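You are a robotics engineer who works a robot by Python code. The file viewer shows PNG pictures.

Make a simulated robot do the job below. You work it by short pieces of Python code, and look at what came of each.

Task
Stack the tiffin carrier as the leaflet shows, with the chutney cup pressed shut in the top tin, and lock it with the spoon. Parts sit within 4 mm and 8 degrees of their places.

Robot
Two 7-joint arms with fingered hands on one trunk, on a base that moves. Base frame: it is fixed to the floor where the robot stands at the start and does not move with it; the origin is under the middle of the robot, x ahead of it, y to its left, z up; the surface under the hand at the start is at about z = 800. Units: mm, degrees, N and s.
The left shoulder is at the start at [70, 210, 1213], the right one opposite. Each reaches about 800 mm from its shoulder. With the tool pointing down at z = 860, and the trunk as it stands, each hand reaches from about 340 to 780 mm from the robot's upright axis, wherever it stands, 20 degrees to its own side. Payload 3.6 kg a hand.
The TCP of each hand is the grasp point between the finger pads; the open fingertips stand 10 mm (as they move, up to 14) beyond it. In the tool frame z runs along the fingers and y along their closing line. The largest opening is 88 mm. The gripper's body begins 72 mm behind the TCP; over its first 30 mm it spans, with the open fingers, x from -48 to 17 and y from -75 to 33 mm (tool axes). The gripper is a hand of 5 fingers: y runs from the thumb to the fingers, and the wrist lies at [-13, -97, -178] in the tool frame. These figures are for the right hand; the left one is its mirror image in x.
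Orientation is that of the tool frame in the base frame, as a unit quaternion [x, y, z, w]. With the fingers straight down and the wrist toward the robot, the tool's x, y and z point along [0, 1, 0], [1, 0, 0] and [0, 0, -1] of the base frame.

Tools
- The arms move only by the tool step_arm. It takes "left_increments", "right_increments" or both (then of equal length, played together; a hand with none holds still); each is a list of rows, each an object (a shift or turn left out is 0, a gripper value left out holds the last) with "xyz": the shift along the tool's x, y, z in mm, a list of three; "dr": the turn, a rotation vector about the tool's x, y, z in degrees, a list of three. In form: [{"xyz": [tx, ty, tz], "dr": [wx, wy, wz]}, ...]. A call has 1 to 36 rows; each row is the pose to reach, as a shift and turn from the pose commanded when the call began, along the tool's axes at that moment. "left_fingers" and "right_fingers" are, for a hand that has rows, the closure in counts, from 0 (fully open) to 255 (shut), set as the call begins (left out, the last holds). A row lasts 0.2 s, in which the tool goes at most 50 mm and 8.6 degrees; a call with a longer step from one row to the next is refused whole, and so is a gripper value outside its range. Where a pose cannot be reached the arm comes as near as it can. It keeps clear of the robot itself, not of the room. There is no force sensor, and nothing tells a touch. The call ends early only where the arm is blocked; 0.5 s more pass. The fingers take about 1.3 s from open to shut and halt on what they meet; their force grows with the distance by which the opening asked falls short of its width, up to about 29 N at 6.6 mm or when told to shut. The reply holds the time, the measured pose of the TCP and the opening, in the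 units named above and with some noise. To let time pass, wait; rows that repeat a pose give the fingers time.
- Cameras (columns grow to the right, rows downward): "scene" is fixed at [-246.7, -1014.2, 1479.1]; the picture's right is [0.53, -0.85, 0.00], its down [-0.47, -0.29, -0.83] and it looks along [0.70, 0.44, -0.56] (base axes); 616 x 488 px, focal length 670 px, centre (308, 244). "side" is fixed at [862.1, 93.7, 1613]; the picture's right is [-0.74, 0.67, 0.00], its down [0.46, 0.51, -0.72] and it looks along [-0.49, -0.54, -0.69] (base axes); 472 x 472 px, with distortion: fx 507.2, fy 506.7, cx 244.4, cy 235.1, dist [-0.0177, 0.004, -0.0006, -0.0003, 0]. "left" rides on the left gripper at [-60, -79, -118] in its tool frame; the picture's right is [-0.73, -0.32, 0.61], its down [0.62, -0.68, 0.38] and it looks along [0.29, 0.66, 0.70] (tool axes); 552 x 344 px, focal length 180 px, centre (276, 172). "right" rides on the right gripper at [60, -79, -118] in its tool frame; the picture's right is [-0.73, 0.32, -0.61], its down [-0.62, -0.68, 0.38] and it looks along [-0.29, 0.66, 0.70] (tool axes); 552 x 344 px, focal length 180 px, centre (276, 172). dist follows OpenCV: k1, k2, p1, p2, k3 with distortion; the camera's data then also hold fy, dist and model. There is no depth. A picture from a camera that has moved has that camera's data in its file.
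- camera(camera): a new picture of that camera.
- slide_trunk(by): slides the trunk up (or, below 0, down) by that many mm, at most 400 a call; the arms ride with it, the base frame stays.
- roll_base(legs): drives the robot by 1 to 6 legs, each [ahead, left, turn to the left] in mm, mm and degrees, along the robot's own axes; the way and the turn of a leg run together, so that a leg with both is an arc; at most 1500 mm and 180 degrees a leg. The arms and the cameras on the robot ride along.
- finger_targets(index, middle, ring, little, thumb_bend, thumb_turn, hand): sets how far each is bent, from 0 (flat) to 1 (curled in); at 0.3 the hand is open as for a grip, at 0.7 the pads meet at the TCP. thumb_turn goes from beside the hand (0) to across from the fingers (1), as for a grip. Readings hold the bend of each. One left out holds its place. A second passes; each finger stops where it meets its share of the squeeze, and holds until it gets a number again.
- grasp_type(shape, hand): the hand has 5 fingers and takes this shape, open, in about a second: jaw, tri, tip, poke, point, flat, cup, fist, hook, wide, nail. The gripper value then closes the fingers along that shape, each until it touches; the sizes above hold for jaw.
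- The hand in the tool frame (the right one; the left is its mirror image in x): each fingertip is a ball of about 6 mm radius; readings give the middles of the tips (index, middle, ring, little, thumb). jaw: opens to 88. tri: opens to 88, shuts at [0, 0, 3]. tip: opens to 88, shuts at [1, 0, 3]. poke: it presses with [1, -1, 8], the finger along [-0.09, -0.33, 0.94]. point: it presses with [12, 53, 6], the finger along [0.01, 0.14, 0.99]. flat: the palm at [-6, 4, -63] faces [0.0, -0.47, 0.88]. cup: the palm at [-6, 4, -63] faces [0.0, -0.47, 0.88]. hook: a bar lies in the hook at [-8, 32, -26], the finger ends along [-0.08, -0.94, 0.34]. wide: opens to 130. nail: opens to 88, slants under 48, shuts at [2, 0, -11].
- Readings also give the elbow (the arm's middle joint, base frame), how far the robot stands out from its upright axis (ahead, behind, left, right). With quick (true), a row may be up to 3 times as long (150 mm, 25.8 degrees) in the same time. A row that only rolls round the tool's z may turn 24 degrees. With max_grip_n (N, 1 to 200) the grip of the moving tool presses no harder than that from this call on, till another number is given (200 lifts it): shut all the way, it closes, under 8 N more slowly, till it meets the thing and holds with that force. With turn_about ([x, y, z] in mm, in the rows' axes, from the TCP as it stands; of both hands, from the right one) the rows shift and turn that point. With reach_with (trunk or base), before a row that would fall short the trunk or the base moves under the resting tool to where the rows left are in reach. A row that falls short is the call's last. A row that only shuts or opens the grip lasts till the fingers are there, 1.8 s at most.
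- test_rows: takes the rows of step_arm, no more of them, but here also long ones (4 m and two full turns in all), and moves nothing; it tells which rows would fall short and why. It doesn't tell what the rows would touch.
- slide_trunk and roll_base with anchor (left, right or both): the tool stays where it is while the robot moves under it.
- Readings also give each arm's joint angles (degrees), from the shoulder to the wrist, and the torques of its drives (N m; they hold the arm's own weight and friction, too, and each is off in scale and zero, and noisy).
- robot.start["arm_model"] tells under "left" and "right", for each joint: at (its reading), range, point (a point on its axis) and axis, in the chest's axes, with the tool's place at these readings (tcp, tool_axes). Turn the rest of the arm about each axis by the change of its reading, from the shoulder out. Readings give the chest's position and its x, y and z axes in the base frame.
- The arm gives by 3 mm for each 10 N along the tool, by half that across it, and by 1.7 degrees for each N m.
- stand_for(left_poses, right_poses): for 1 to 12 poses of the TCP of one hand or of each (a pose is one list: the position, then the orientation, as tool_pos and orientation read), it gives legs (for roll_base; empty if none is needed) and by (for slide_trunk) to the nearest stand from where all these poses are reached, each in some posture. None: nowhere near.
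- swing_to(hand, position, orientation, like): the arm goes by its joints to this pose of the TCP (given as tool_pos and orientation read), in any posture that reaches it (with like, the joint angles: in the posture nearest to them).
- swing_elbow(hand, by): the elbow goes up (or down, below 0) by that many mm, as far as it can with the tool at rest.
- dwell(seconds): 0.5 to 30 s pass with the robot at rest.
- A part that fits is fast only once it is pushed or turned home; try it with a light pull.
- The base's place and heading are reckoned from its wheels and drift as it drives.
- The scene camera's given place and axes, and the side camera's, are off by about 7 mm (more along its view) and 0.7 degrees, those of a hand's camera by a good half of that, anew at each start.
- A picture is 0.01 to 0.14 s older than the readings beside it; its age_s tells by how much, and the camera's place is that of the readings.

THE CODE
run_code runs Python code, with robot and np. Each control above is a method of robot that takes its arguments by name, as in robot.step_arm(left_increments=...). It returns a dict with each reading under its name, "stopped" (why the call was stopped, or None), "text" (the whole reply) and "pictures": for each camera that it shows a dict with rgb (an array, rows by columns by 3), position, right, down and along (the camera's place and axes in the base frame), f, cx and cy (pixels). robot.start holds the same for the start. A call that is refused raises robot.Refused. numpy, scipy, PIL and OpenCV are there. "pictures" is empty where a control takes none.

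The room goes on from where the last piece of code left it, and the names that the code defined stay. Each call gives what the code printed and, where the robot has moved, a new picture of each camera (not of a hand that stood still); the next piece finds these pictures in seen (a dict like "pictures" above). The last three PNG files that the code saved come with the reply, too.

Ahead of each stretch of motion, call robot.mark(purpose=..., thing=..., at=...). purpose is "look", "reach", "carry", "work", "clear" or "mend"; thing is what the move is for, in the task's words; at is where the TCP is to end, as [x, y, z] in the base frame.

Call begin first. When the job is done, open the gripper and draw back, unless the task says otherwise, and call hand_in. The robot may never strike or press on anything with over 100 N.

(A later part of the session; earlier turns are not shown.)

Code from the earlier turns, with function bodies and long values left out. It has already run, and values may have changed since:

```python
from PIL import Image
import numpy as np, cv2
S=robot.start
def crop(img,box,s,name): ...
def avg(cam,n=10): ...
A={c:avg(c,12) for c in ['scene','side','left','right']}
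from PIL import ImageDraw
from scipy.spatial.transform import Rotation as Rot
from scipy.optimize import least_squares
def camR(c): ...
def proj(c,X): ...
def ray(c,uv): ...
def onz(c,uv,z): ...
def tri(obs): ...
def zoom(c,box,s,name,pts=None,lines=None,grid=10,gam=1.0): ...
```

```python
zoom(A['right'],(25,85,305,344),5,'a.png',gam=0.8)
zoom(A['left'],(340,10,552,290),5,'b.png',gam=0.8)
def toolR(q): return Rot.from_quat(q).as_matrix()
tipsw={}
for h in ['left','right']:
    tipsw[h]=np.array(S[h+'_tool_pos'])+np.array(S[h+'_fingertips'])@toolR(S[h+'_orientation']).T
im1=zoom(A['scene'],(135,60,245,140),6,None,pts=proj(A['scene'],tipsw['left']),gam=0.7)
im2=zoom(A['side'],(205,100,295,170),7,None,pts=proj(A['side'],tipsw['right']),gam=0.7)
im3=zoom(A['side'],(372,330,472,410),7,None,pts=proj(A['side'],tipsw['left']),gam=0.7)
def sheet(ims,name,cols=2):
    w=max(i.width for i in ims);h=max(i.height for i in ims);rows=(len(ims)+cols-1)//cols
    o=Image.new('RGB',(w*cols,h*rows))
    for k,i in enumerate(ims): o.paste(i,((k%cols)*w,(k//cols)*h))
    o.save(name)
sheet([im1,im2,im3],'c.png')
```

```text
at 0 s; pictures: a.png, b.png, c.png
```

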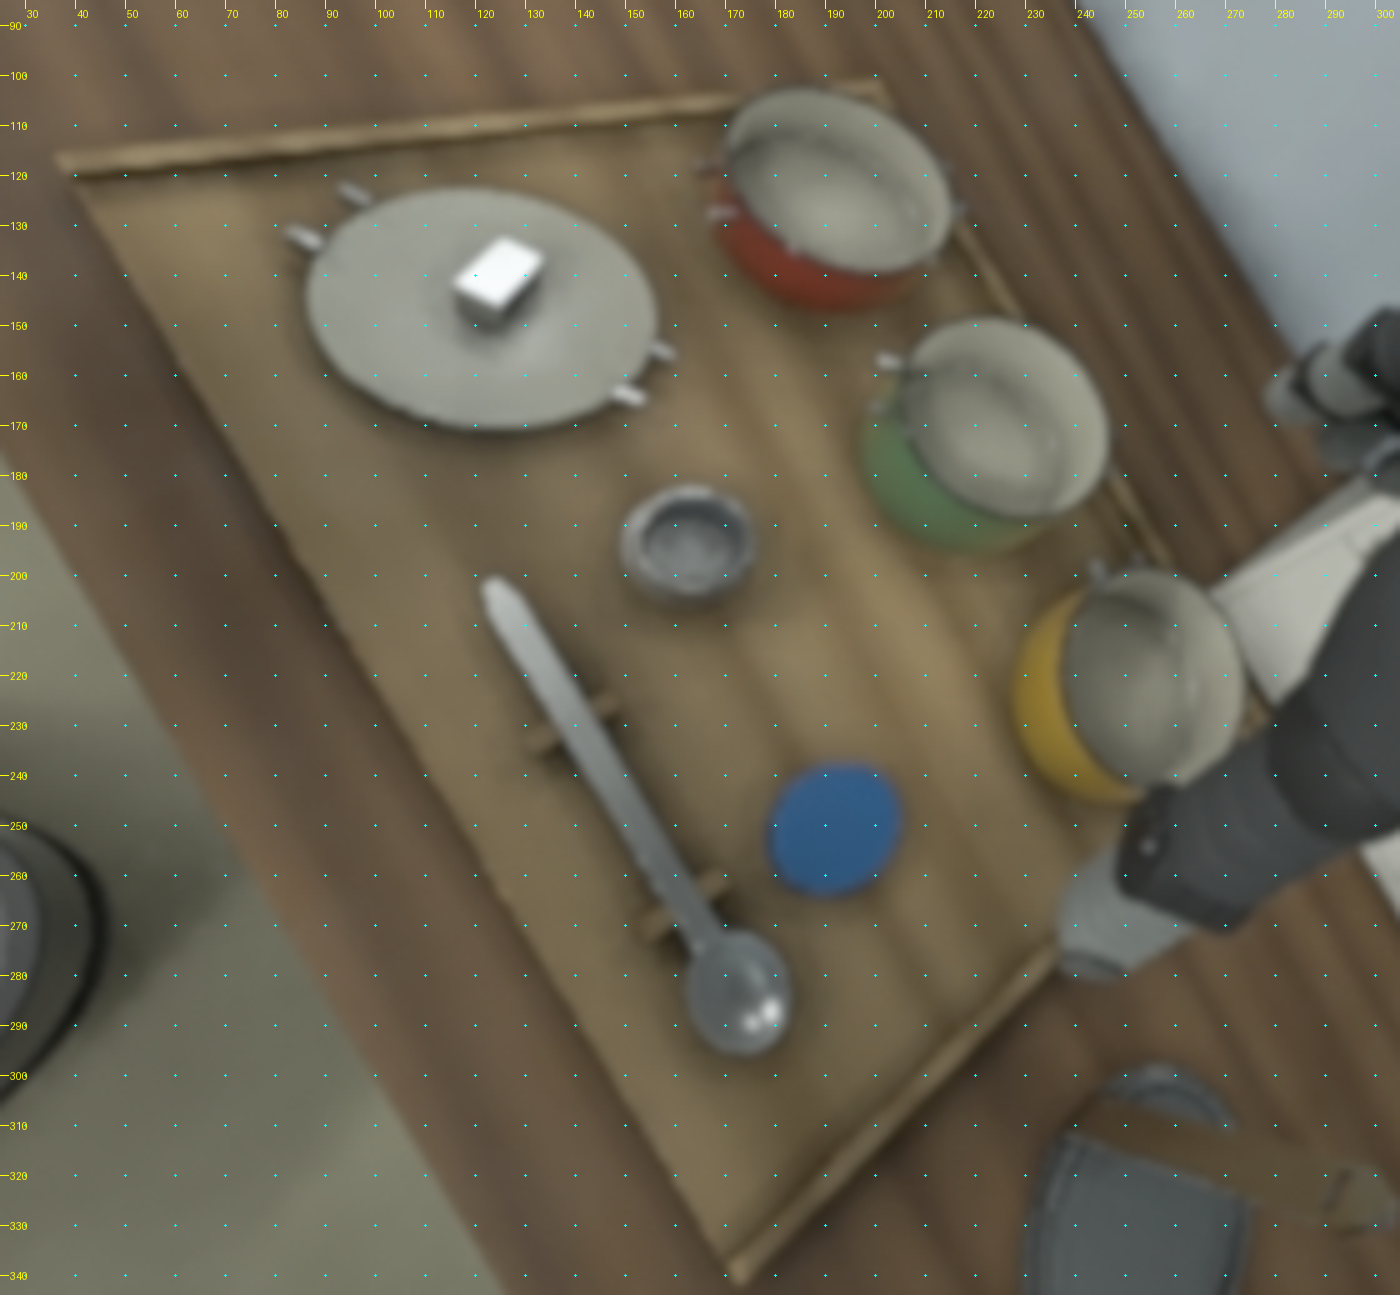

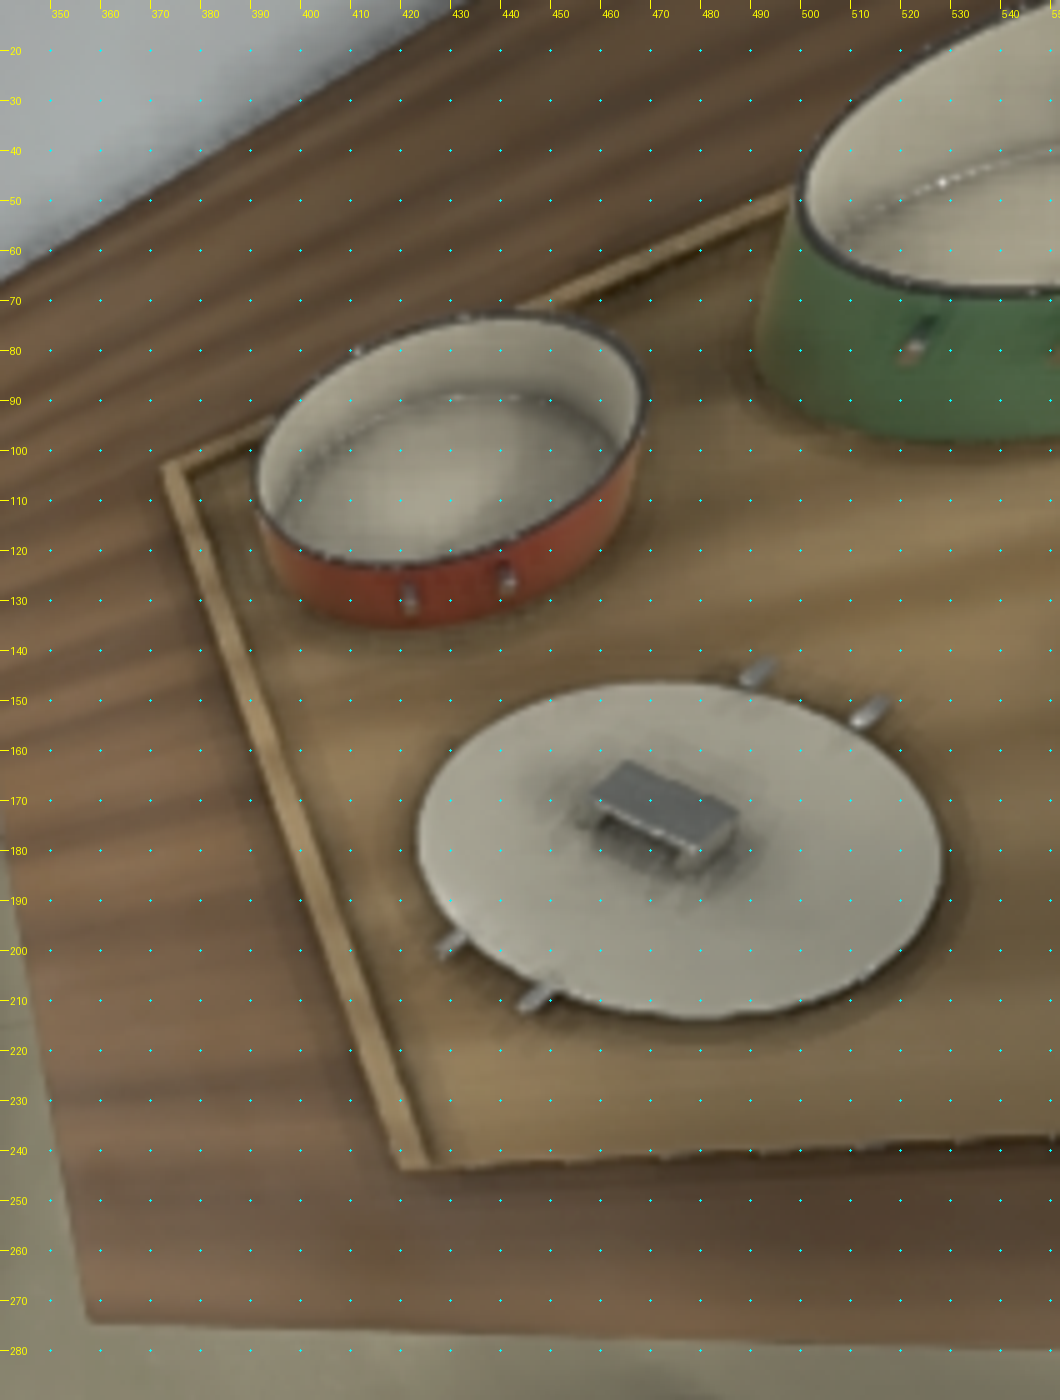

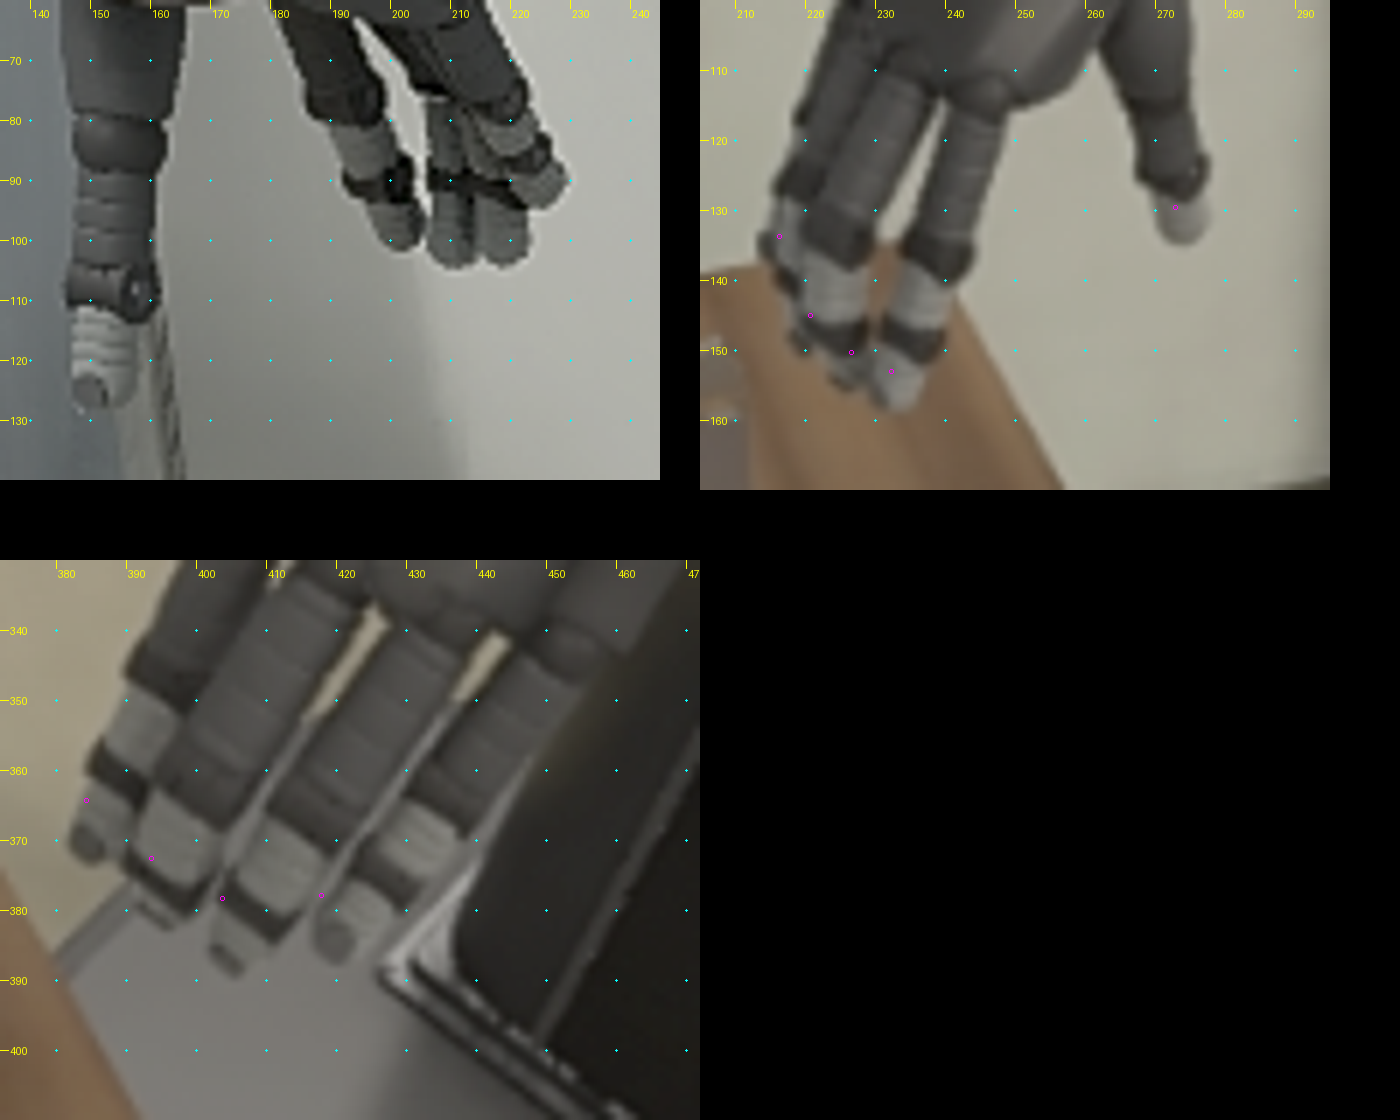

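```python
for h in tipsw:
    print(h,S[h+'_orientation'],np.round(toolR(S[h+'_orientation']),3)); print(tipsw[h].round(1))
    for c in ['scene','side',h]: print(c,proj(A[c],tipsw[h]).round(1).tolist())
```

```text
left [0.707, 0.707, 0.0, -0.001] [[ 0.     1.    -0.001]
 [ 1.     0.     0.001]
 [ 0.001 -0.001 -1.   ]]
[[ 513.6  -39.2 1078.7]
 [ 513.8  -25.2 1077.3]
 [ 513.1  -12.  1080.3]
 [ 510.9    1.8 1095.8]
 [ 414.   -34.1 1079.2]]
scene [[66.8, 65.4], [61.6, 64.7], [55.9, 61.9], [47.8, 52.3], [18.0, 81.7]]
side [[384.4, 364.4], [393.7, 372.7], [403.8, 378.3], [417.9, 378.0], [434.2, 321.5]]
left [[264.5, 165.4], [255.9, 174.4], [245.4, 181.6], [225.4, 186.1], [301.1, 269.7]]
right [0.707, 0.707, 0.0, -0.001] [[ 0.     1.    -0.001]
 [ 1.     0.     0.001]
 [ 0.001 -0.001 -1.   ]]
[[ 407.9 -436.4 1132.6]
 [ 408.8 -450.  1131.6]
 [ 409.2 -464.3 1135. ]
 [ 406.8 -477.7 1149.8]
 [ 308.9 -441.9 1133.3]]
scene [[200.8, 101.1], [209.1, 103.6], [217.5, 103.3], [223.6, 95.3], [153.3, 127.2]]
side [[232.4, 153.1], [226.6, 150.3], [220.8, 145.1], [216.4, 133.8], [272.9, 129.7]]
right [[284.3, 165.1], [293.1, 173.1], [304.8, 180.0], [323.6, 184.6], [247.4, 266.8]]
at 0 s; pictures: none, as the robot has not moved
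```

```python
PT={
'tipB':{'scene':(342.5,310.3),'side':(194,121.7)},
'tipA':{'scene':(286,258.8),'side':(206.2,149)},
'slotB':{'scene':(342.3,327.0),'side':(194.4,130.3)},
'slotA':{'scene':(287,274.2),'side':(207.5,158.2),'right':(294.5,324)},
'T1':{'scene':(80,224.3),'side':(357,390.3),'right':(36,116),'left':(420,243.5)},
'T2':{'side':(175,446.5),'right':(201,101.3),'left':(372.5,103)},
'T3':{'scene':(373.5,297.5),'side':(132,251.3)},
'T4':{'scene':(186.5,378),'side':(269.5,222.0),'right':(172.7,342)},
'L1':{'scene':(111,225.5),'side':(324.8,374.2),'right':(82.5,131),'left':(444,211.8)},
'L2':{'scene':(118.5,218.5),'side':(317.5,384.5),'right':(93,122.5),'left':(428,200.7)},
'L3':{'scene':(179,233.2),'side':(257.5,347.3),'right':(159.5,156),'left':(494.5,142.5)},
'L4':{'scene':(171.5,240.8),'side':(265.3,337.7),'right':(154,165),'left':(517,150.3)},
'knob':{'scene':(143.3,218.5),'side':(290.8,353.3),'right':(124.7,139.3),'left':(472.7,171.2)},
'cap':{'scene':(214.3,307.9),'side':(243,262.2),'right':(192,250.6)},
'cup':{'scene':(180.4,255.2),'side':(261,304.2),'right':(163.5,192.5)},
'sptip':{'scene':(141,267.3),'side':(293.7,306.3),'right':(123,200.5)},
'bowl':{'scene':(187,328.3),'side':(264,245.7),'right':(173,283.3)},
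'green':{'scene':(255.7,217),'side':(188.8,305.2),'right':(225.7,168.3)},
'yellow':{'scene':(302.7,263.7),'side':(172.7,253.3),'right':(255.3,221)},
'red':{'scene':(217,188.8),'side':(209.3,377.6),'right':(192.5,121),'left':(430,98)},
}
X0={}
for k,o in PT.items():
    X0[k],e=tri([(A[c],uv) for c,uv in o.items()]); print(k,X0[k].round(1),[x.tolist() for x in e])
```

```text
tipB [ 264.7 -739.5  998.8] [[-1.7, 0.6], [-0.9, -0.3]]
tipA [ 314.3 -632.4 1000.1] [[-0.7, 0.2], [-0.4, -0.1]]
slotB [ 264.3 -740.6  975.2] [[-1.4, 0.5], [-0.7, -0.2]]
slotA [ 312.5 -634.1  977.5] [[-1.0, 0.7], [-1.1, -1.2], [-1.3, -0.9]]
T1 [ 419.6 -106.2  817.7] [[0.6, 0.6], [-0.4, -0.7], [1.4, -1.1], [0.2, 2.1]]
T2 [ 710.2 -240.1  815.5] [[-0.9, -1.2], [-0.3, 0.2], [-1.0, 0.5]]
T3 [ 519.3 -658.5  810.6] [[-1.4, 0.6], [-1.0, -0.3]]
T4 [ 225.6 -523.4  811.6] [[-0.5, 0.6], [-1.0, -0.8], [-1.2, -0.7]]
L1 [ 440.5 -163.5  822.7] [[-0.1, 0.8], [-1.0, -0.7], [0.6, -1.3], [0.3, 1.6]]
L2 [ 464.9 -159.   823.5] [[0.2, 0.7], [-1.1, -1.1], [0.3, -1.1], [-0.4, 1.7]]
L3 [ 488.4 -283.9  821.3] [[-0.2, 0.5], [-0.6, -0.7], [0.1, -0.5], [-0.6, 0.7]]
L4 [ 463.5 -289.4  821. ] [[0.4, 0.5], [-0.7, -0.5], [-0.6, -0.8], [0.5, 0.5]]
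knob [ 464.3 -224.5  845.1] [[-0.2, 0.8], [-0.6, -1.1], [0.6, -0.9], [-0.8, 1.3]]
cap [ 360.4 -465.   815.5] [[-0.5, 1.0], [-0.4, -0.7], [-0.0, -0.9]]
cup [ 422.  -345.1  834.2] [[-0.7, 1.0], [-0.6, -0.6], [0.0, -0.9]]
sptip [ 372.3 -302.9  824.4] [[-0.0, 0.6], [-0.3, -0.4], [-0.3, -0.6]]
bowl [ 296.8 -466.3  822.3] [[0.2, 0.6], [-0.4, -0.7], [-0.8, -0.8]]
green [ 542.5 -414.3  868. ] [[-1.4, 1.4], [-0.7, -0.4], [0.6, -0.7]]
yellow [ 478.8 -551.2  858.9] [[-1.2, 1.6], [-0.3, -0.6], [0.5, -1.0]]
red [ 602.3 -280.8  854.6] [[-1.4, 1.8], [-0.1, -2.5], [1.3, 0.2], [-3.9, 0.9]]
at 0 s; pictures: none, as the robot has not moved
```

```python
from scipy.ndimage import map_coordinates, gaussian_filter
r=robot.camera(camera='right'); print(r.keys())
def gray(c): 
    return (c['f32'] if 'f32' in c else c['rgb'].astype(float)).mean(2)
def samp(g,uv): 
    uv=np.asarray(uv); return map_coordinates(g,[uv[...,1]-0.5,uv[...,0]-0.5],order=3,mode='nearest')
def circ(cen,r,n=90,R=None):
    t=np.linspace(0,2*np.pi,n,endpoint=False); L=np.stack([r*np.cos(t),r*np.sin(t),0*t],1)
    if R is not None: L=L@R.T
    return np.array(cen)+L
def edgepts(c,P3,mode='ridge',w=3.0,img=None,thr=4,closed=True):
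    g=gray(c) if img is None else img
    uv=proj(c,P3)
    T=(np.roll(uv,-1,0)-np.roll(uv,1,0)) if closed else np.gradient(uv,axis=0)
    T/=np.linalg.norm(T,axis=1)[:,None]; N=np.stack([T[:,1],-T[:,0]],1)
    if closed and ((uv-uv.mean(0))*N).sum()<0: N=-N
    s=np.arange(-w-1.5,w+1.51,0.1); out=[]
    prof=samp(g,uv[:,None,:]+s[None,:,None]*N[:,None,:])
    H,W=g.shape
    for i in range(len(uv)):
        if not(3<uv[i,0]<W-3 and 3<uv[i,1]<H-3): continue
        p=prof[i]; k=15
        if mode=='ridge': sc=np.minimum(p[:-2*k],p[2*k:])-p[k:-k]; sc2=-p[k:-k]
        elif mode=='in': sc=p[k-6:-k-6]-p[k+6:len(p)-k+6]; sc2=sc   # brighter inside
        elif mode=='out': sc=-(p[k-6:-k-6]-p[k+6:len(p)-k+6]); sc2=sc
        j=np.argmax(sc)
        if sc[j]>thr and 0<j<len(sc)-1: out.append(uv[i]+s[k+j]*N[i])
    return np.array(out)
def corr(c,d):
    q=dict(c); R=camR(c); R2=Rot.from_rotvec(np.radians(d[3:6])).as_matrix()@R
    q['right'],q['down'],q['along']=R2; q['position']=c['position']+np.array(d[:3])@R
    return q
def rays(c,uv):
    uv=np.atleast_2d(uv); return np.array([ray(c,u) for u in uv]) if len(uv)<2 else _rays(c,uv)
def _rays(c,uv):
    x=(uv[:,0]-c['cx'])/c['f']; y=(uv[:,1]-c['cy'])/c.get('fy',c['f'])
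    if 'dist' in c:
        k1,k2,p1,p2,k3=c['dist']; x0,y0=x,y
        for i in range(4):
            r2=x*x+y*y; g=1+k1*r2+k2*r2**2
            x,y=(x0-2*p1*x*y-p2*(r2+2*x*x))/g,(y0-p1*(r2+2*y*y)-2*p2*x*y)/g
    return np.stack([x,y,np.ones_like(x)],1)@camR(c)
def circres(c,uv,cen,r,R=None):
    n=np.array([0,0,1.]) if R is None else R[:,2]
    d=_rays(c,uv); t=((np.array(cen)-c['position'])@n)/(d@n); X=c['position']+d*t[:,None]
    v=X-cen; rr=np.linalg.norm(v,axis=1); u=v/rr[:,None]; Xc=cen+u*r
    a=proj(c,Xc); tg=proj(c,Xc+np.cross(n,u)*0.5)-a; tg/=np.linalg.norm(tg,axis=1)[:,None]
    e=uv-a; return e[:,0]*tg[:,1]-e[:,1]*tg[:,0]
# per-view ellipse edge points
CI={'green':(X0['green'],55),'yellow':(X0['yellow'],55),'red':(X0['red'],55),'lid':(np.array([464.3,-224,823.]),55),'cap':(X0['cap'],25.5)}
ED={}
for k,(cen,r) in CI.items():
    for cn in A:
        if cn=='left' and k in('yellow','cap'): continue
        c=A[cn]; img=None; mode='ridge'
        if k=='lid': mode='in'; img=c['f32'][:,:,2]
        if k=='cap':
            mode='in'; img=c['f32'][:,:,2]-(c['f32'][:,:,0] if cn=='right' else 0.0*c['f32'][:,:,0])
        p=np.r_[cen,r]
        for it in range(3):
            e=edgepts(c,circ(p[:3],p[3]),mode,w=[3,2,1.5][it],img=img,thr=2.5)
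            f=least_squares(lambda x:circres(c,e,np.r_[x[0],x[1],cen[2]],x[2]),[p[0],p[1],p[3]],loss='cauchy',f_scale=0.3)
            p=np.r_[f.x[:2],cen[2],f.x[2]]
        e=e[np.abs(f.fun)<0.6]
        ED[k,cn]=e; print(k,cn,p.round(1),len(e),np.std(f.fun[np.abs(f.fun)<0.6]).round(2))
ims=[zoom(A[cn],b,s,None,pts=np.vstack([e for (k,c2),e in ED.items() if c2==cn]),grid=0) for cn,b,s in [('scene',(100,165,350,335),3),('side',(135,225,335,425),3),('right',(70,90,290,280),3),('left',(380,0,552,230),3)]]
sheet(ims,'a.png')
```

```text
dict_keys(['stopped', 'text', 'taken', 'pictures'])
green scene [ 548.2 -413.2  868.    55.2] 83 0.19
green side [ 541.6 -415.   868.    54.8] 79 0.18
green left [ 543.  -417.9  868.    55.2] 34 0.15
green right [ 546.8 -419.   868.    59.1] 34 0.22
yellow scene [ 484.9 -549.8  858.9   55. ] 75 0.2
yellow side [ 479.  -551.2  858.9   54.9] 73 0.21
yellow right [ 481.1 -556.2  858.9   54.1] 38 0.16
red scene [ 608.9 -278.7  854.6   55. ] 83 0.22
red side [ 604.3 -278.3  854.6   54.6] 68 0.21
red left [ 605.1 -281.9  854.6   54.2] 74 0.23
red right [ 606.  -282.2  854.6   58.6] 26 0.29
lid scene [ 460.3 -228.8  823.    55.4] 83 0.21
lid side [ 467.1 -219.6  823.    54.8] 90 0.16
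lid left [ 464.8 -224.1  823.    53.7] 88 0.16
lid right [ 460.  -227.7  823.    55.3] 84 0.19
cap scene [ 363.8 -463.2  815.5   26.5] 75 0.19
cap side [ 360.2 -463.5  815.5   25.8] 83 0.27
cap right [ 359.7 -466.7  815.5   25.9] 90 0.18
at 0 s; pictures: a.png
```

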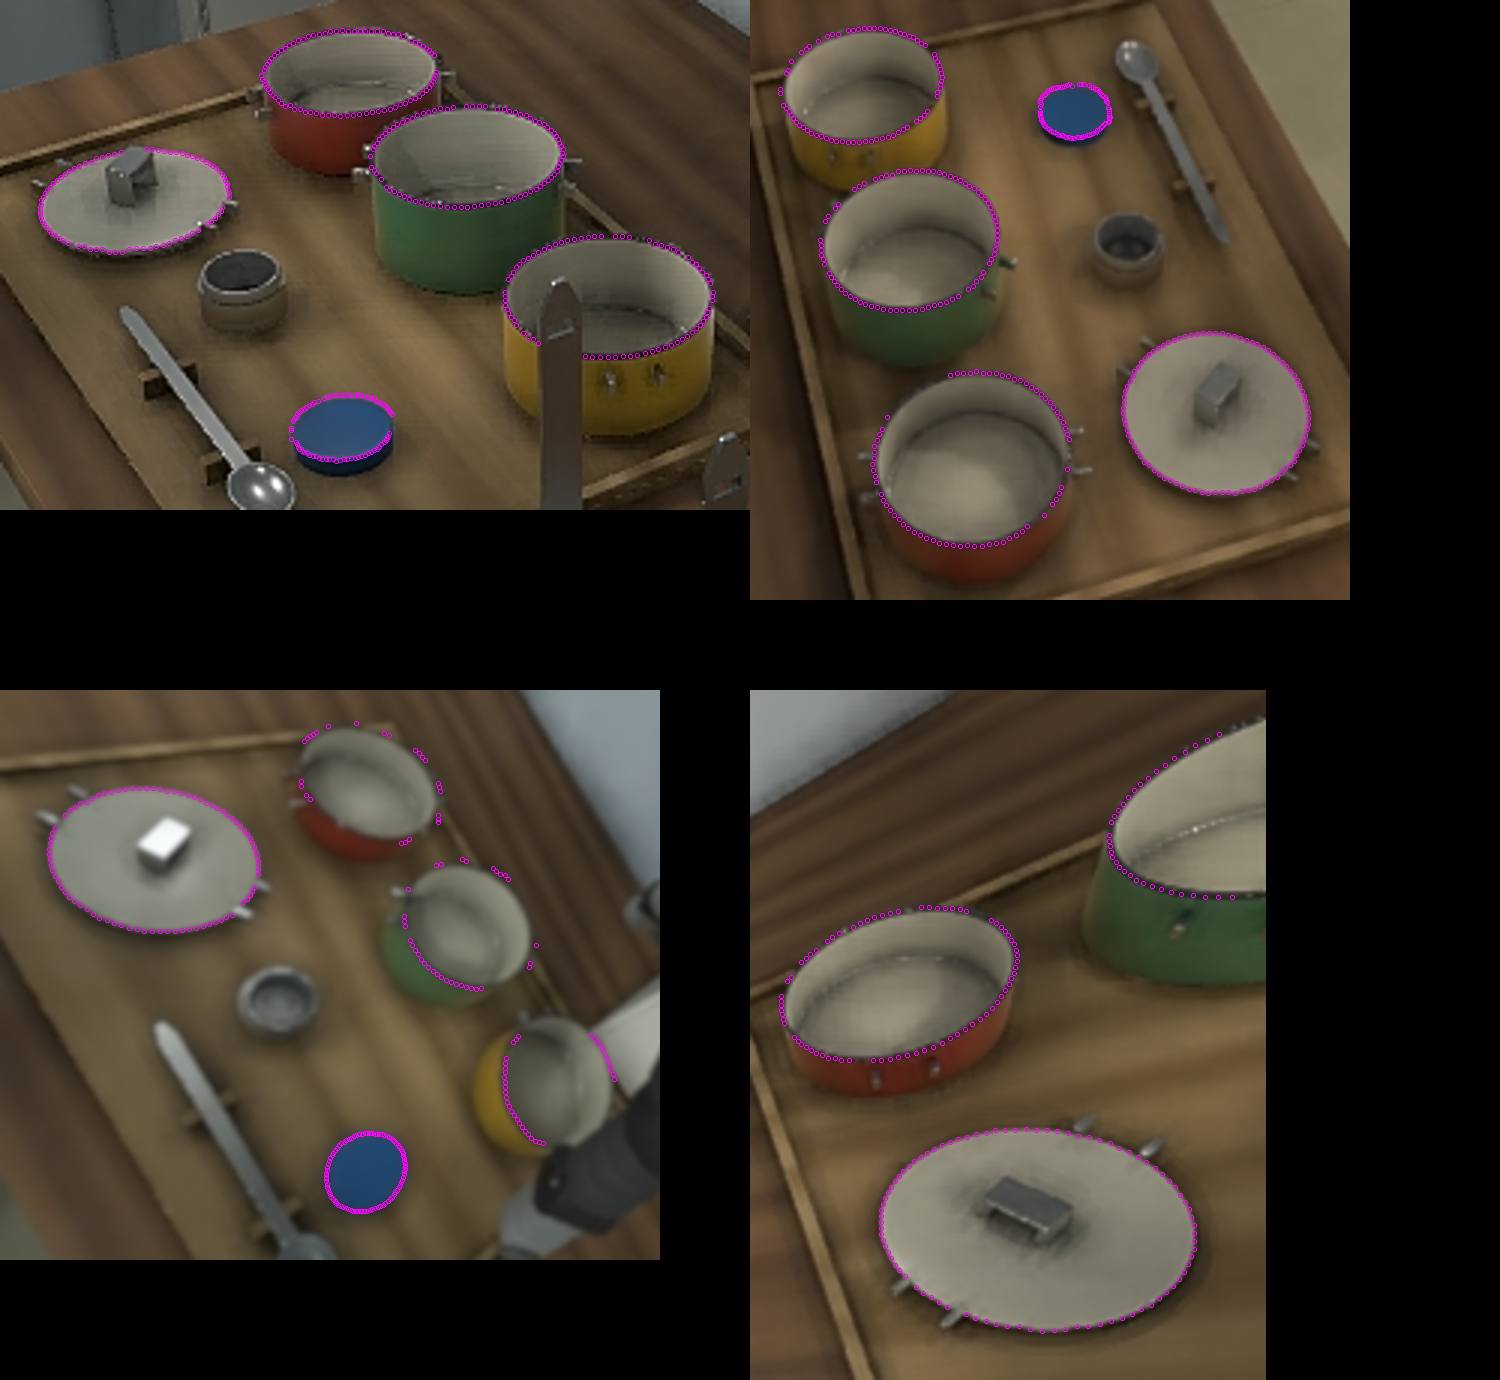

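```python
for k in ['green','yellow','red']:
    c=A['right']; cen=X0[k]; p=np.r_[cen+[2,-3,0],54]
    for it in range(3):
        e=edgepts(c,circ(p[:3],p[3]),'in',w=[2,1.5,1.5][it],thr=3)
        f=least_squares(lambda x:circres(c,e,np.r_[x[0],x[1],cen[2]],x[2]),[p[0],p[1],p[3]],loss='cauchy',f_scale=0.3)
        p=np.r_[f.x[:2],cen[2],f.x[2]]
    ED[k,'right']=e[np.abs(f.fun)<0.6]; print(k,p.round(1),len(ED[k,'right']))
ims=[zoom(A['scene'],(140,80,235,135),8,None,pts=proj(A['scene'],tipsw['right']),gam=0.7),
zoom(A['side'],(208,115,288,165),9,None,pts=proj(A['side'],tipsw['right']),gam=0.7),
zoom(A['right'],(225,135,345,290),4,None,pts=proj(A['right'],tipsw['right']),gam=0.7),
zoom(A['left'],(215,135,335,290),4,None,pts=proj(A['left'],tipsw['left']),gam=0.7)]
sheet(ims,'a.png')
```

```text
green [ 544.5 -417.6  868.    53.5] 82
yellow [ 482.2 -554.5  858.9   52.5] 65
red [ 604.6 -281.1  854.6   53.4] 84
at 0 s; pictures: a.png
```

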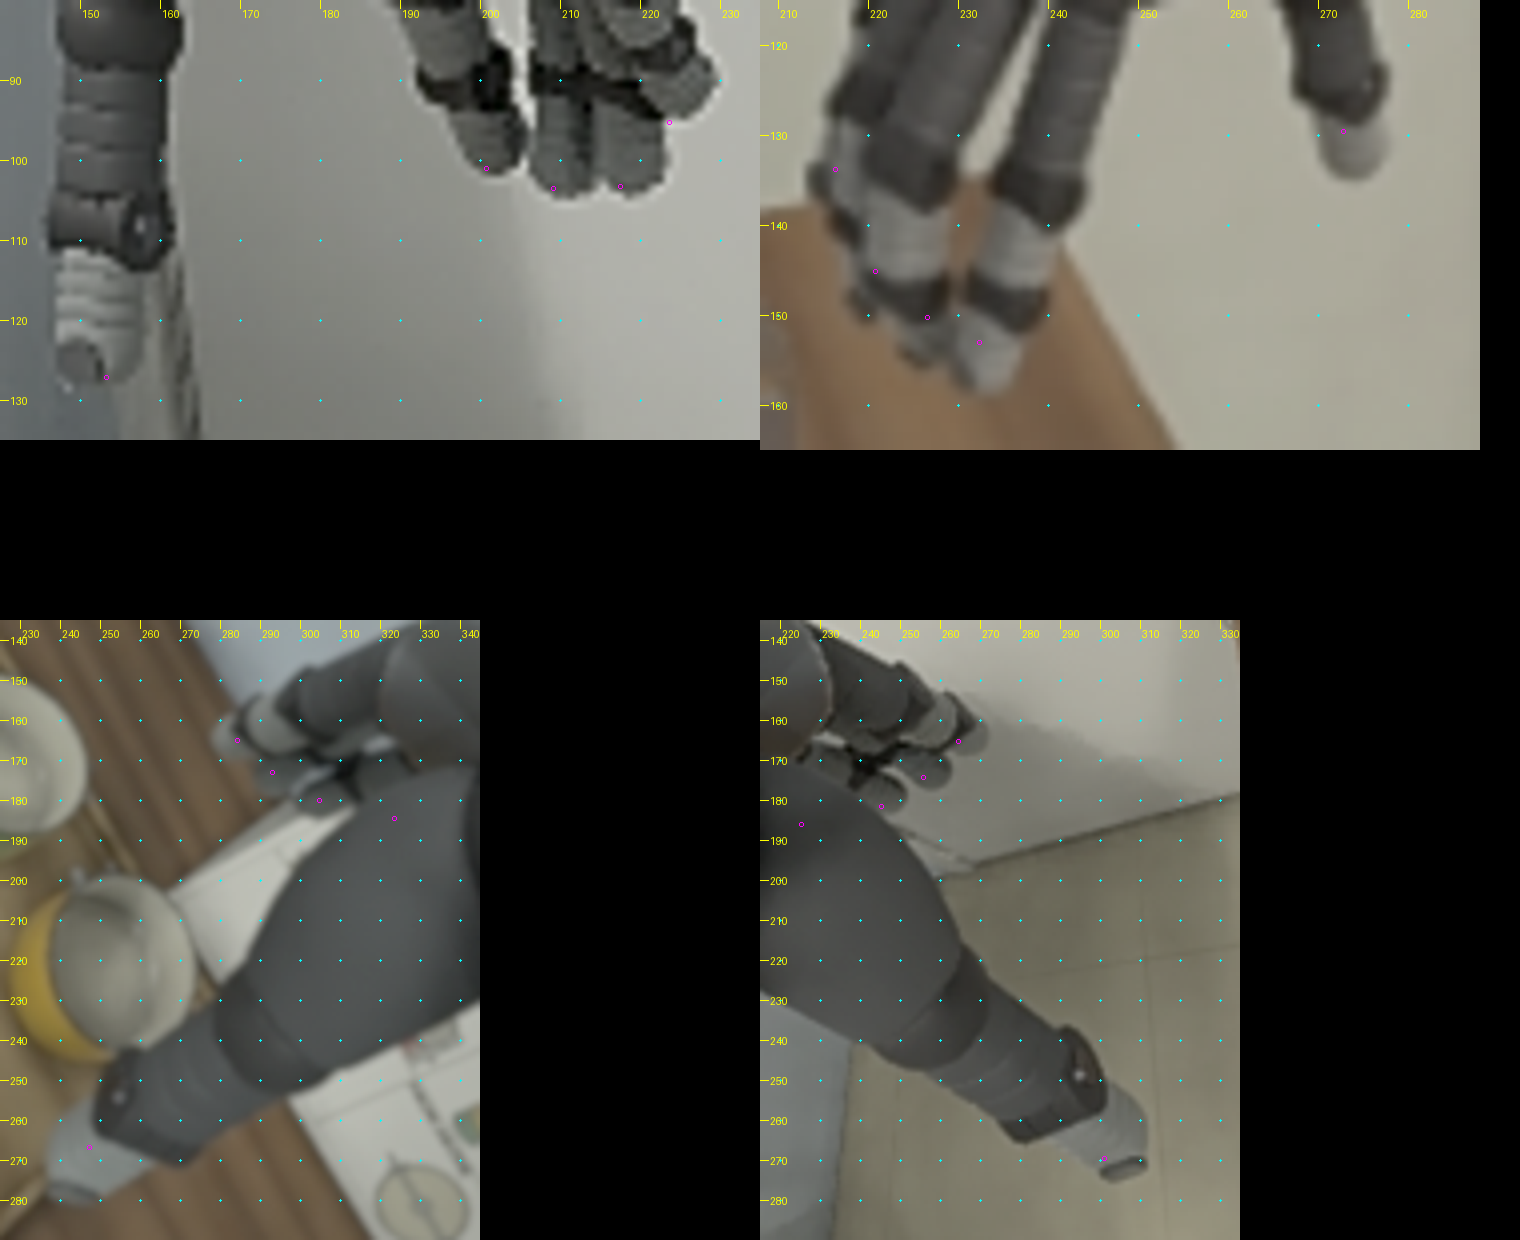

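```python
class BA:
    def __init__(s): s.p={}; s.views={}; s.terms={}
    def add(s,name,v): 
        s.p[name]=np.atleast_1d(np.array(v,float))
    def cams(s,p):
        o={}
        for vn,(c,kind) in s.views.items():
            q=corr(c,p['cam_'+kind])
            if 'v_'+vn in p: q=corr(q,p['v_'+vn])
            o[vn]=q
        return o
    def solve(s,free=None,show=True):
        names=[n for n in s.p if free is None or n in free]; sz=np.cumsum([0]+[len(s.p[n]) for n in names])
        def un(x):
            p=dict(s.p)
            for i,n in enumerate(names): p[n]=x[sz[i]:sz[i+1]]
            return p
        def F(x):
            p=un(x); C=s.cams(p); return np.concatenate([np.ravel(t(p,C)) for t in s.terms.values()])
        f=least_squares(F,np.concatenate([s.p[n] for n in names]),loss='soft_l1',f_scale=2.0,x_scale='jac',max_nfev=40)
        s.p=un(f.x); s.C=s.cams(s.p)
        cov=np.linalg.pinv(f.jac.T@f.jac); sd=np.sqrt(np.diag(cov)); s.sd={n:sd[sz[i]:sz[i+1]] for i,n in enumerate(names)}
        if show:
            for n in names:
                if show is True or any(n.startswith(a) for a in show): print(n,s.p[n].round(2),'+-',s.sd[n].round(1))
            bad={k:round(float(np.sqrt(np.mean(np.square(t(s.p,s.C))))),1) for k,t in s.terms.items()}
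            print('cost',round(f.cost,1),{k:v for k,v in bad.items() if v>1.5})
B=BA()
for cn in A:
    B.views[cn]=(A[cn],cn); B.add('cam_'+cn,np.zeros(6))
    sg=np.array([4,4,7,.5,.5,.5]) if cn in('scene','side') else np.array([2.5,2.5,3.5,.3,.3,.3])
    B.terms['pr_'+cn]=lambda p,C,cn=cn,sg=sg:p['cam_'+cn]/sg
for cn in ['left','right']:
    B.add('v_'+cn,np.zeros(6)); B.terms['prv_'+cn]=lambda p,C,cn=cn:p['v_'+cn]/np.array([.5,.5,.5,.08,.08,.08])
def addpt(k,vn,uv,sg=0.5): B.terms['pt_%s_%s'%(k,vn)]=lambda p,C:(proj(C[vn],p[k])[0]-uv)/sg
def addfix(k,vn,X,uv,sg=1.0): B.terms['fx_%s_%s'%(k,vn)]=lambda p,C:(proj(C[vn],X)[0]-uv)/sg
for k,o in PT.items():
    if k in CI: continue
    B.add(k,X0[k])
    for cn,uv in o.items(): addpt(k,cn,np.array(uv),0.5 if cn!='right' else 0.7)
B.add('rt',55); B.add('rt_in',53.3); B.add('rlid',54.5); B.add('rcap',26)
def addcirc(k,vn,e,rn,sg=0.2): 
    w=1/(sg*np.sqrt(max(len(e),10)/10))
    B.terms['ci_%s_%s'%(k,vn)]=lambda p,C:circres(C[vn],e,p[k],p[rn][0])*w
for k,(cen,r) in CI.items(): B.add(k,cen)
for (k,cn),e in ED.items():
    rn={'lid':'rlid','cap':'rcap'}.get(k,'rt_in' if cn=='right' else 'rt')
    addcirc(k,cn,e,rn,0.2 if (k!='cap' and cn!='right') else 0.4)
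B.terms['trayflat']=lambda p,C:np.array([p[t][2]-p['T1'][2] for t in['T2','T3','T4']])/0.7
B.terms['lugflat']=lambda p,C:np.array([p[t][2]-p['L1'][2] for t in['L2','L3','L4']])/0.4
B.terms['upr']=lambda p,C:np.r_[p['tipA'][2]-p['tipB'][2],p['slotA'][2]-p['slotB'][2],(p['tipA']-p['slotA'])[:2]/2,(p['tipB']-p['slotB'])[:2]/2]/0.4
for i,uv in enumerate([(201.7,97.7),(210.6,100.3),(218.7,100.1),(225.3,90.7),(152.3,122.8)]): addfix('r%d'%i,'scene',tipsw['right'][i],np.array(uv),1.2)
for i,uv in [(0,(233.2,155.0)),(4,(273.8,131.2))]: addfix('r%d'%i,'side',tipsw['right'][i],np.array(uv),0.8)
for i,uv in [(0,(386,368.5)),(3,(421.5,383)),(2,(406,384))]: addfix('l%d'%i,'side',tipsw['left'][i],np.array(uv),1.5)
for i,uv in [(0,(283.8,164.5)),(1,(293.5,173.3)),(2,(305,178)),(4,(246.5,269.5))]: addfix('r%d'%i,'right',tipsw['right'][i],np.array(uv),2)
for i,uv in [(0,(266.8,163.5)),(1,(257.5,171.5)),(2,(246.5,178)),(4,(302.5,265))]: addfix('l%d'%i,'left',tipsw['left'][i],np.array(uv),2)
import time; t=time.time(); B.solve(); print(time.time()-t)
```

```text
cam_scene [-1.1   0.92  5.    0.07 -0.05  0.52] +- [1.9 1.5 3.  0.1 0.1 0.1]
cam_side [ 0.78 -3.15  5.22 -0.03  0.18  0.  ] +- [1.8 1.7 1.8 0.1 0.1 0.1]
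cam_left [-2.19  0.18 -4.6   0.44 -0.37  0.09] +- [1.  1.  1.3 0.2 0.2 0.1]
cam_right [-0.35  0.12  3.01  0.28  0.03  0.11] +- [1.  1.1 1.1 0.2 0.2 0.1]
v_left [-0.08  0.01 -0.08  0.03 -0.02  0.01] +- [0.5 0.5 0.5 0.1 0.1 0.1]
v_right [-0.01  0.    0.06  0.02  0.    0.01] +- [0.5 0.5 0.5 0.1 0.1 0.1]
tipB [ 263.42 -742.38 1000.4 ] +- [1.4 1.3 1. ]
tipA [ 311.95 -635.64 1000.44] +- [1.2 1.2 0.9]
slotB [ 263.39 -742.86  976.83] +- [1.4 1.3 1. ]
slotA [ 312.   -635.97  976.94] +- [1.1 1.2 1. ]
T1 [ 416.58 -109.59  813.37] +- [0.9 0.9 1.2]
T2 [ 707.35 -243.6   813.47] +- [1.2 1.1 1.3]
T3 [ 517.5  -661.31  813.06] +- [1.4 1.5 1.3]
T4 [ 224.97 -527.31  812.55] +- [1.2 1.2 1.3]
L1 [ 437.6  -167.44  820.37] +- [0.9 0.8 1.1]
L2 [ 461.89 -162.96  820.54] +- [0.9 0.8 1.2]
L3 [ 485.12 -288.25  820.32] +- [0.9 0.8 1.1]
L4 [ 460.37 -293.27  820.26] +- [0.9 0.8 1.1]
knob [ 461.12 -228.92  843.42] +- [0.8 0.8 1.2]
cup [ 419.96 -349.26  833.7 ] +- [1.  1.  1.3]
sptip [ 370.08 -307.42  823.45] +- [1.  1.  1.4]
bowl [ 295.62 -469.81  822.02] +- [1.1 1.1 1.3]
rt [54.49] +- [0.1]
rt_in [52.35] +- [0.2]
rlid [55.28] +- [0.1]
rcap [25.88] +- [0.2]
green [ 540.21 -419.02  869.99] +- [0.8 0.8 0.9]
yellow [ 478.57 -554.12  861.79] +- [0.9 1.  1. ]
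red [ 601.88 -283.85  854.28] +- [0.8 0.7 1. ]
lid [ 461.33 -228.39  816.06] +- [0.7 0.6 1.1]
cap [ 359.05 -468.28  816.83] +- [0.9 0.8 1.1]
cost 102.0 {'pt_T1_side': 2.2}
16.518922328948975
at 0 s; pictures: none, as the robot has not moved
```

```python
C=B.C
LG={'green':[{'scene':(217.7,222.3),'side':(223.7,312),'right':(199,166.3)},{'scene':(221.3,214.3),'side':(216.3,322.7),'right':(201,156.8),'left':(521.3,81.3)},{'scene':(293.7,219),'side':(155.5,302.5)},{'scene':(291.5,227.5),'side':(162,292.3)}],
'red':[{'scene':(184.7,203),'side':(245.7,368.3),'right':(167,127.7),'left':(442,126.7)},{'scene':(181.8,196.3),'side':(248.7,381.5),'right':(164.3,118.5),'left':(422,131.5)},{'scene':(251.5,189.7),'side':(171,377),'right':(218.5,126.3)}]}
for k in LG:
    for o in LG[k]:
        X,e=tri([(C[c],uv) for c,uv in o.items()]); d=X-B.p[k]; print(k,d.round(1),np.hypot(*d[:2]).round(1),np.degrees(np.arctan2(d[1],d[0])).round(1),[x.tolist() for x in e])
for c,uv in [('scene',(303.8,295)),('scene',(320.8,292)),('side',(162.3,278.3)),('side',(175,279.5)),('right',(244.3,197.5)),('right',(252.5,196))]:
    d=onz(C[c],uv,B.p['yellow'][2]-9)-B.p['yellow']; print('yellow',c,d.round(1),np.hypot(*d[:2]).round(1),np.degrees(np.arctan2(d[1],d[0])).round(1))
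for k in ['L1','L2','L3','L4']:
    d=B.p[k]-B.p['lid']; print(k,d.round(1),np.hypot(*d[:2]).round(1),np.degrees(np.arctan2(d[1],d[0])).round(1))
d=B.p['tipA']-B.p['tipB']; print(d,np.linalg.norm(d),np.degrees(np.arctan2(d[1],d[0])),(B.p['tipA']+B.p['tipB'])/2)
d=B.p['sptip']-B.p['bowl']; print(d,np.linalg.norm(d),np.degrees(np.arctan2(d[1],d[0])))
d=B.p['T1']-B.p['T4']; print(np.degrees(np.arctan2(d[1],d[0])))
# tin bottoms overlay
L=[]
for k in ['green','yellow','red']:
    for z in [805,810]:
        L.append(circ(np.r_[B.p[k][:2],z],55))
ims=[zoom(C['scene'],(180,165,345,320),5,None,lines=[proj(C['scene'],l) for l in L],grid=0,gam=.7),zoom(C['side'],(140,230,255,425),4,None,lines=[proj(C['side'],l) for l in L],grid=0,gam=.7)]
sheet(ims,'a.png')
```

```text
green [-40.   52.5  -7.7] 66.0 127.3 [[-0.4, -0.2], [-0.5, 0.1], [-0.1, 0.2]]
green [-15.5  63.4  -8.8] 65.3 103.8 [[-0.1, 0.3], [0.6, 0.6], [0.0, 0.1], [0.6, -1.3]]
green [ 39.9 -51.1  -8.4] 64.8 -52.0 [[-0.3, 0.1], [-0.3, -0.0]]
green [ 15.9 -62.9  -8.6] 64.9 -75.8 [[0.0, -0.0], [0.0, 0.0]]
red [-60.7  25.9  -8.2] 66.0 156.9 [[0.7, -0.4], [0.6, -0.1], [0.4, 0.1], [-0.2, 0.8]]
red [-46.   47.   -8.5] 65.8 134.4 [[0.1, -0.0], [-0.4, 0.1], [-0.5, -0.2], [0.3, -0.1]]
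red [ 45.4 -47.7  -8.4] 65.8 -46.4 [[0.3, -0.1], [-0.2, -0.2], [-0.4, -0.0]]
yellow scene [-57.5 -38.3  -9. ] 69.1 -146.4
yellow scene [-37.6 -55.9  -9. ] 67.4 -124.0
yellow side [52.6 36.4 -9. ] 64.0 34.6
yellow side [35.8 55.9 -9. ] 66.3 57.4
yellow right [33.5 55.3 -9. ] 64.6 58.8
yellow right [51.9 37.6 -9. ] 64.1 35.9
L1 [-23.7  60.9   4.3] 65.4 111.3
L2 [ 0.6 65.4  4.5] 65.4 89.5
L3 [ 23.8 -59.9   4.3] 64.4 -68.3
L4 [ -1.  -64.9   4.2] 64.9 -90.8
[4.85284649e+01 1.06743311e+02 3.79915853e-02] 117.25676014880555 65.55214042743036 [ 287.68689008 -689.01274181 1000.41678836]
[ 74.46084696 162.39414077   1.42706688] 178.65696518098952 65.36763069817066
65.35829855600247
at 0 s; pictures: a.png
```

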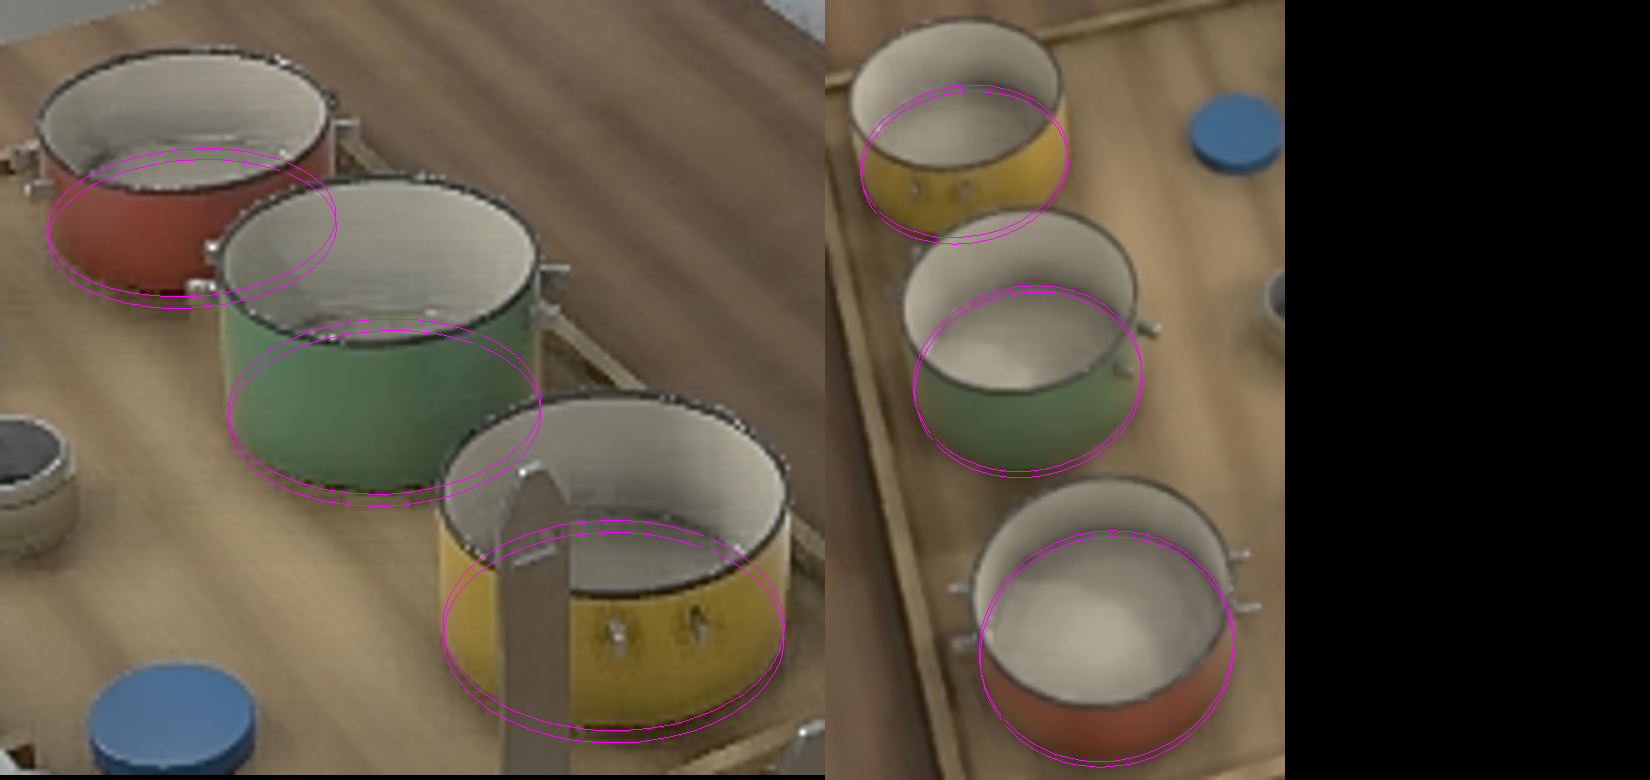

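```python
from scipy.spatial.transform import Slerp
from scipy.interpolate import CubicSpline, PchipInterpolator
def Rdown(psi):
    a=np.radians(psi); y=np.array([np.cos(a),np.sin(a),0]); z=np.array([0,0,-1.]); return np.stack([np.cross(y,z),y,z],1)
def yawof(R): return np.degrees(np.arctan2(R[1,1],R[0,1]))
CMD={h:[np.array(S[h+'_tool_pos'],float),toolR(S[h+'_orientation'])] for h in['left','right']}
def rel(poses,h='right',base=None):
    p0,R0=base or CMD[h]
    return [{'xyz':[round(float(v),2) for v in R0.T@(np.array(p)-p0)],'dr':[round(float(v),3) for v in np.degrees(Rot.from_matrix(R0.T@R).as_rotvec())]} for p,R in poses]
YAW={'green':25.8,'yellow':-44.0,'red':55.0,'lid':10.4,'frame':-24.55}
FR=np.array([287.7,-689.1])
def P3(xy,z): return np.r_[xy[:2],z]
seq=[]
for k,zp in [('green',850),('yellow',900),('red',943)]:
    c=B.p[k]; R=Rdown(YAW[k]); Rf=Rdown(YAW['frame'])
    seq+=[(P3(c,930),R),(P3(c,c[2]-20),R),(P3(c,950),R),(P3(FR,1065),Rf),(P3(FR,zp),Rf),(P3(FR,1040),Rf)]
print(robot.test_rows(right_increments=rel(seq))['text'])
def q_(R): return Rot.from_matrix(R).as_quat().round(5).tolist()
print(robot.stand_for(right_poses=[list(map(float,p))+q_(R) for p,R in [seq[i] for i in [1,2,3,4,7,8,13,14]]])['text'])
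for n,uv in [('leafL',(350,272)),('leafR',(548,440))]: print(n,onz(C['scene'],uv,800).round())
print(tri([(C['scene'],(434,106.5)),(C['side'],(15,205))]))
```

```text
right hand would fall short: row 2, 7, 8, 9 (row 2: joint 1, 5 at its end (1 is at the shoulder); short by 34.0 mm and 0.0 degrees; another posture of the arm reaches the last pose; with reach_with the robot looks for a place from which the rows are in reach)
right fingertips at the last pose, as now bent (base frame): [[333.0, -704.0, 1039.0], [328.0, -717.0, 1038.0], [322.0, -730.0, 1041.0], [315.0, -741.0, 1057.0], [241.0, -668.0, 1040.0]]
legs: [[75.0, -75.0, 0.0]]
by: 0.0
leafL [ 573. -589.  800.]
leafR [ 396. -973.  800.]
(array([ 710.21176057, -650.60403663, 1063.3624447 ]), [array([-0.6,  0.4]), array([-0.6, -0.3])])
at 0 s; pictures: scene, side
```

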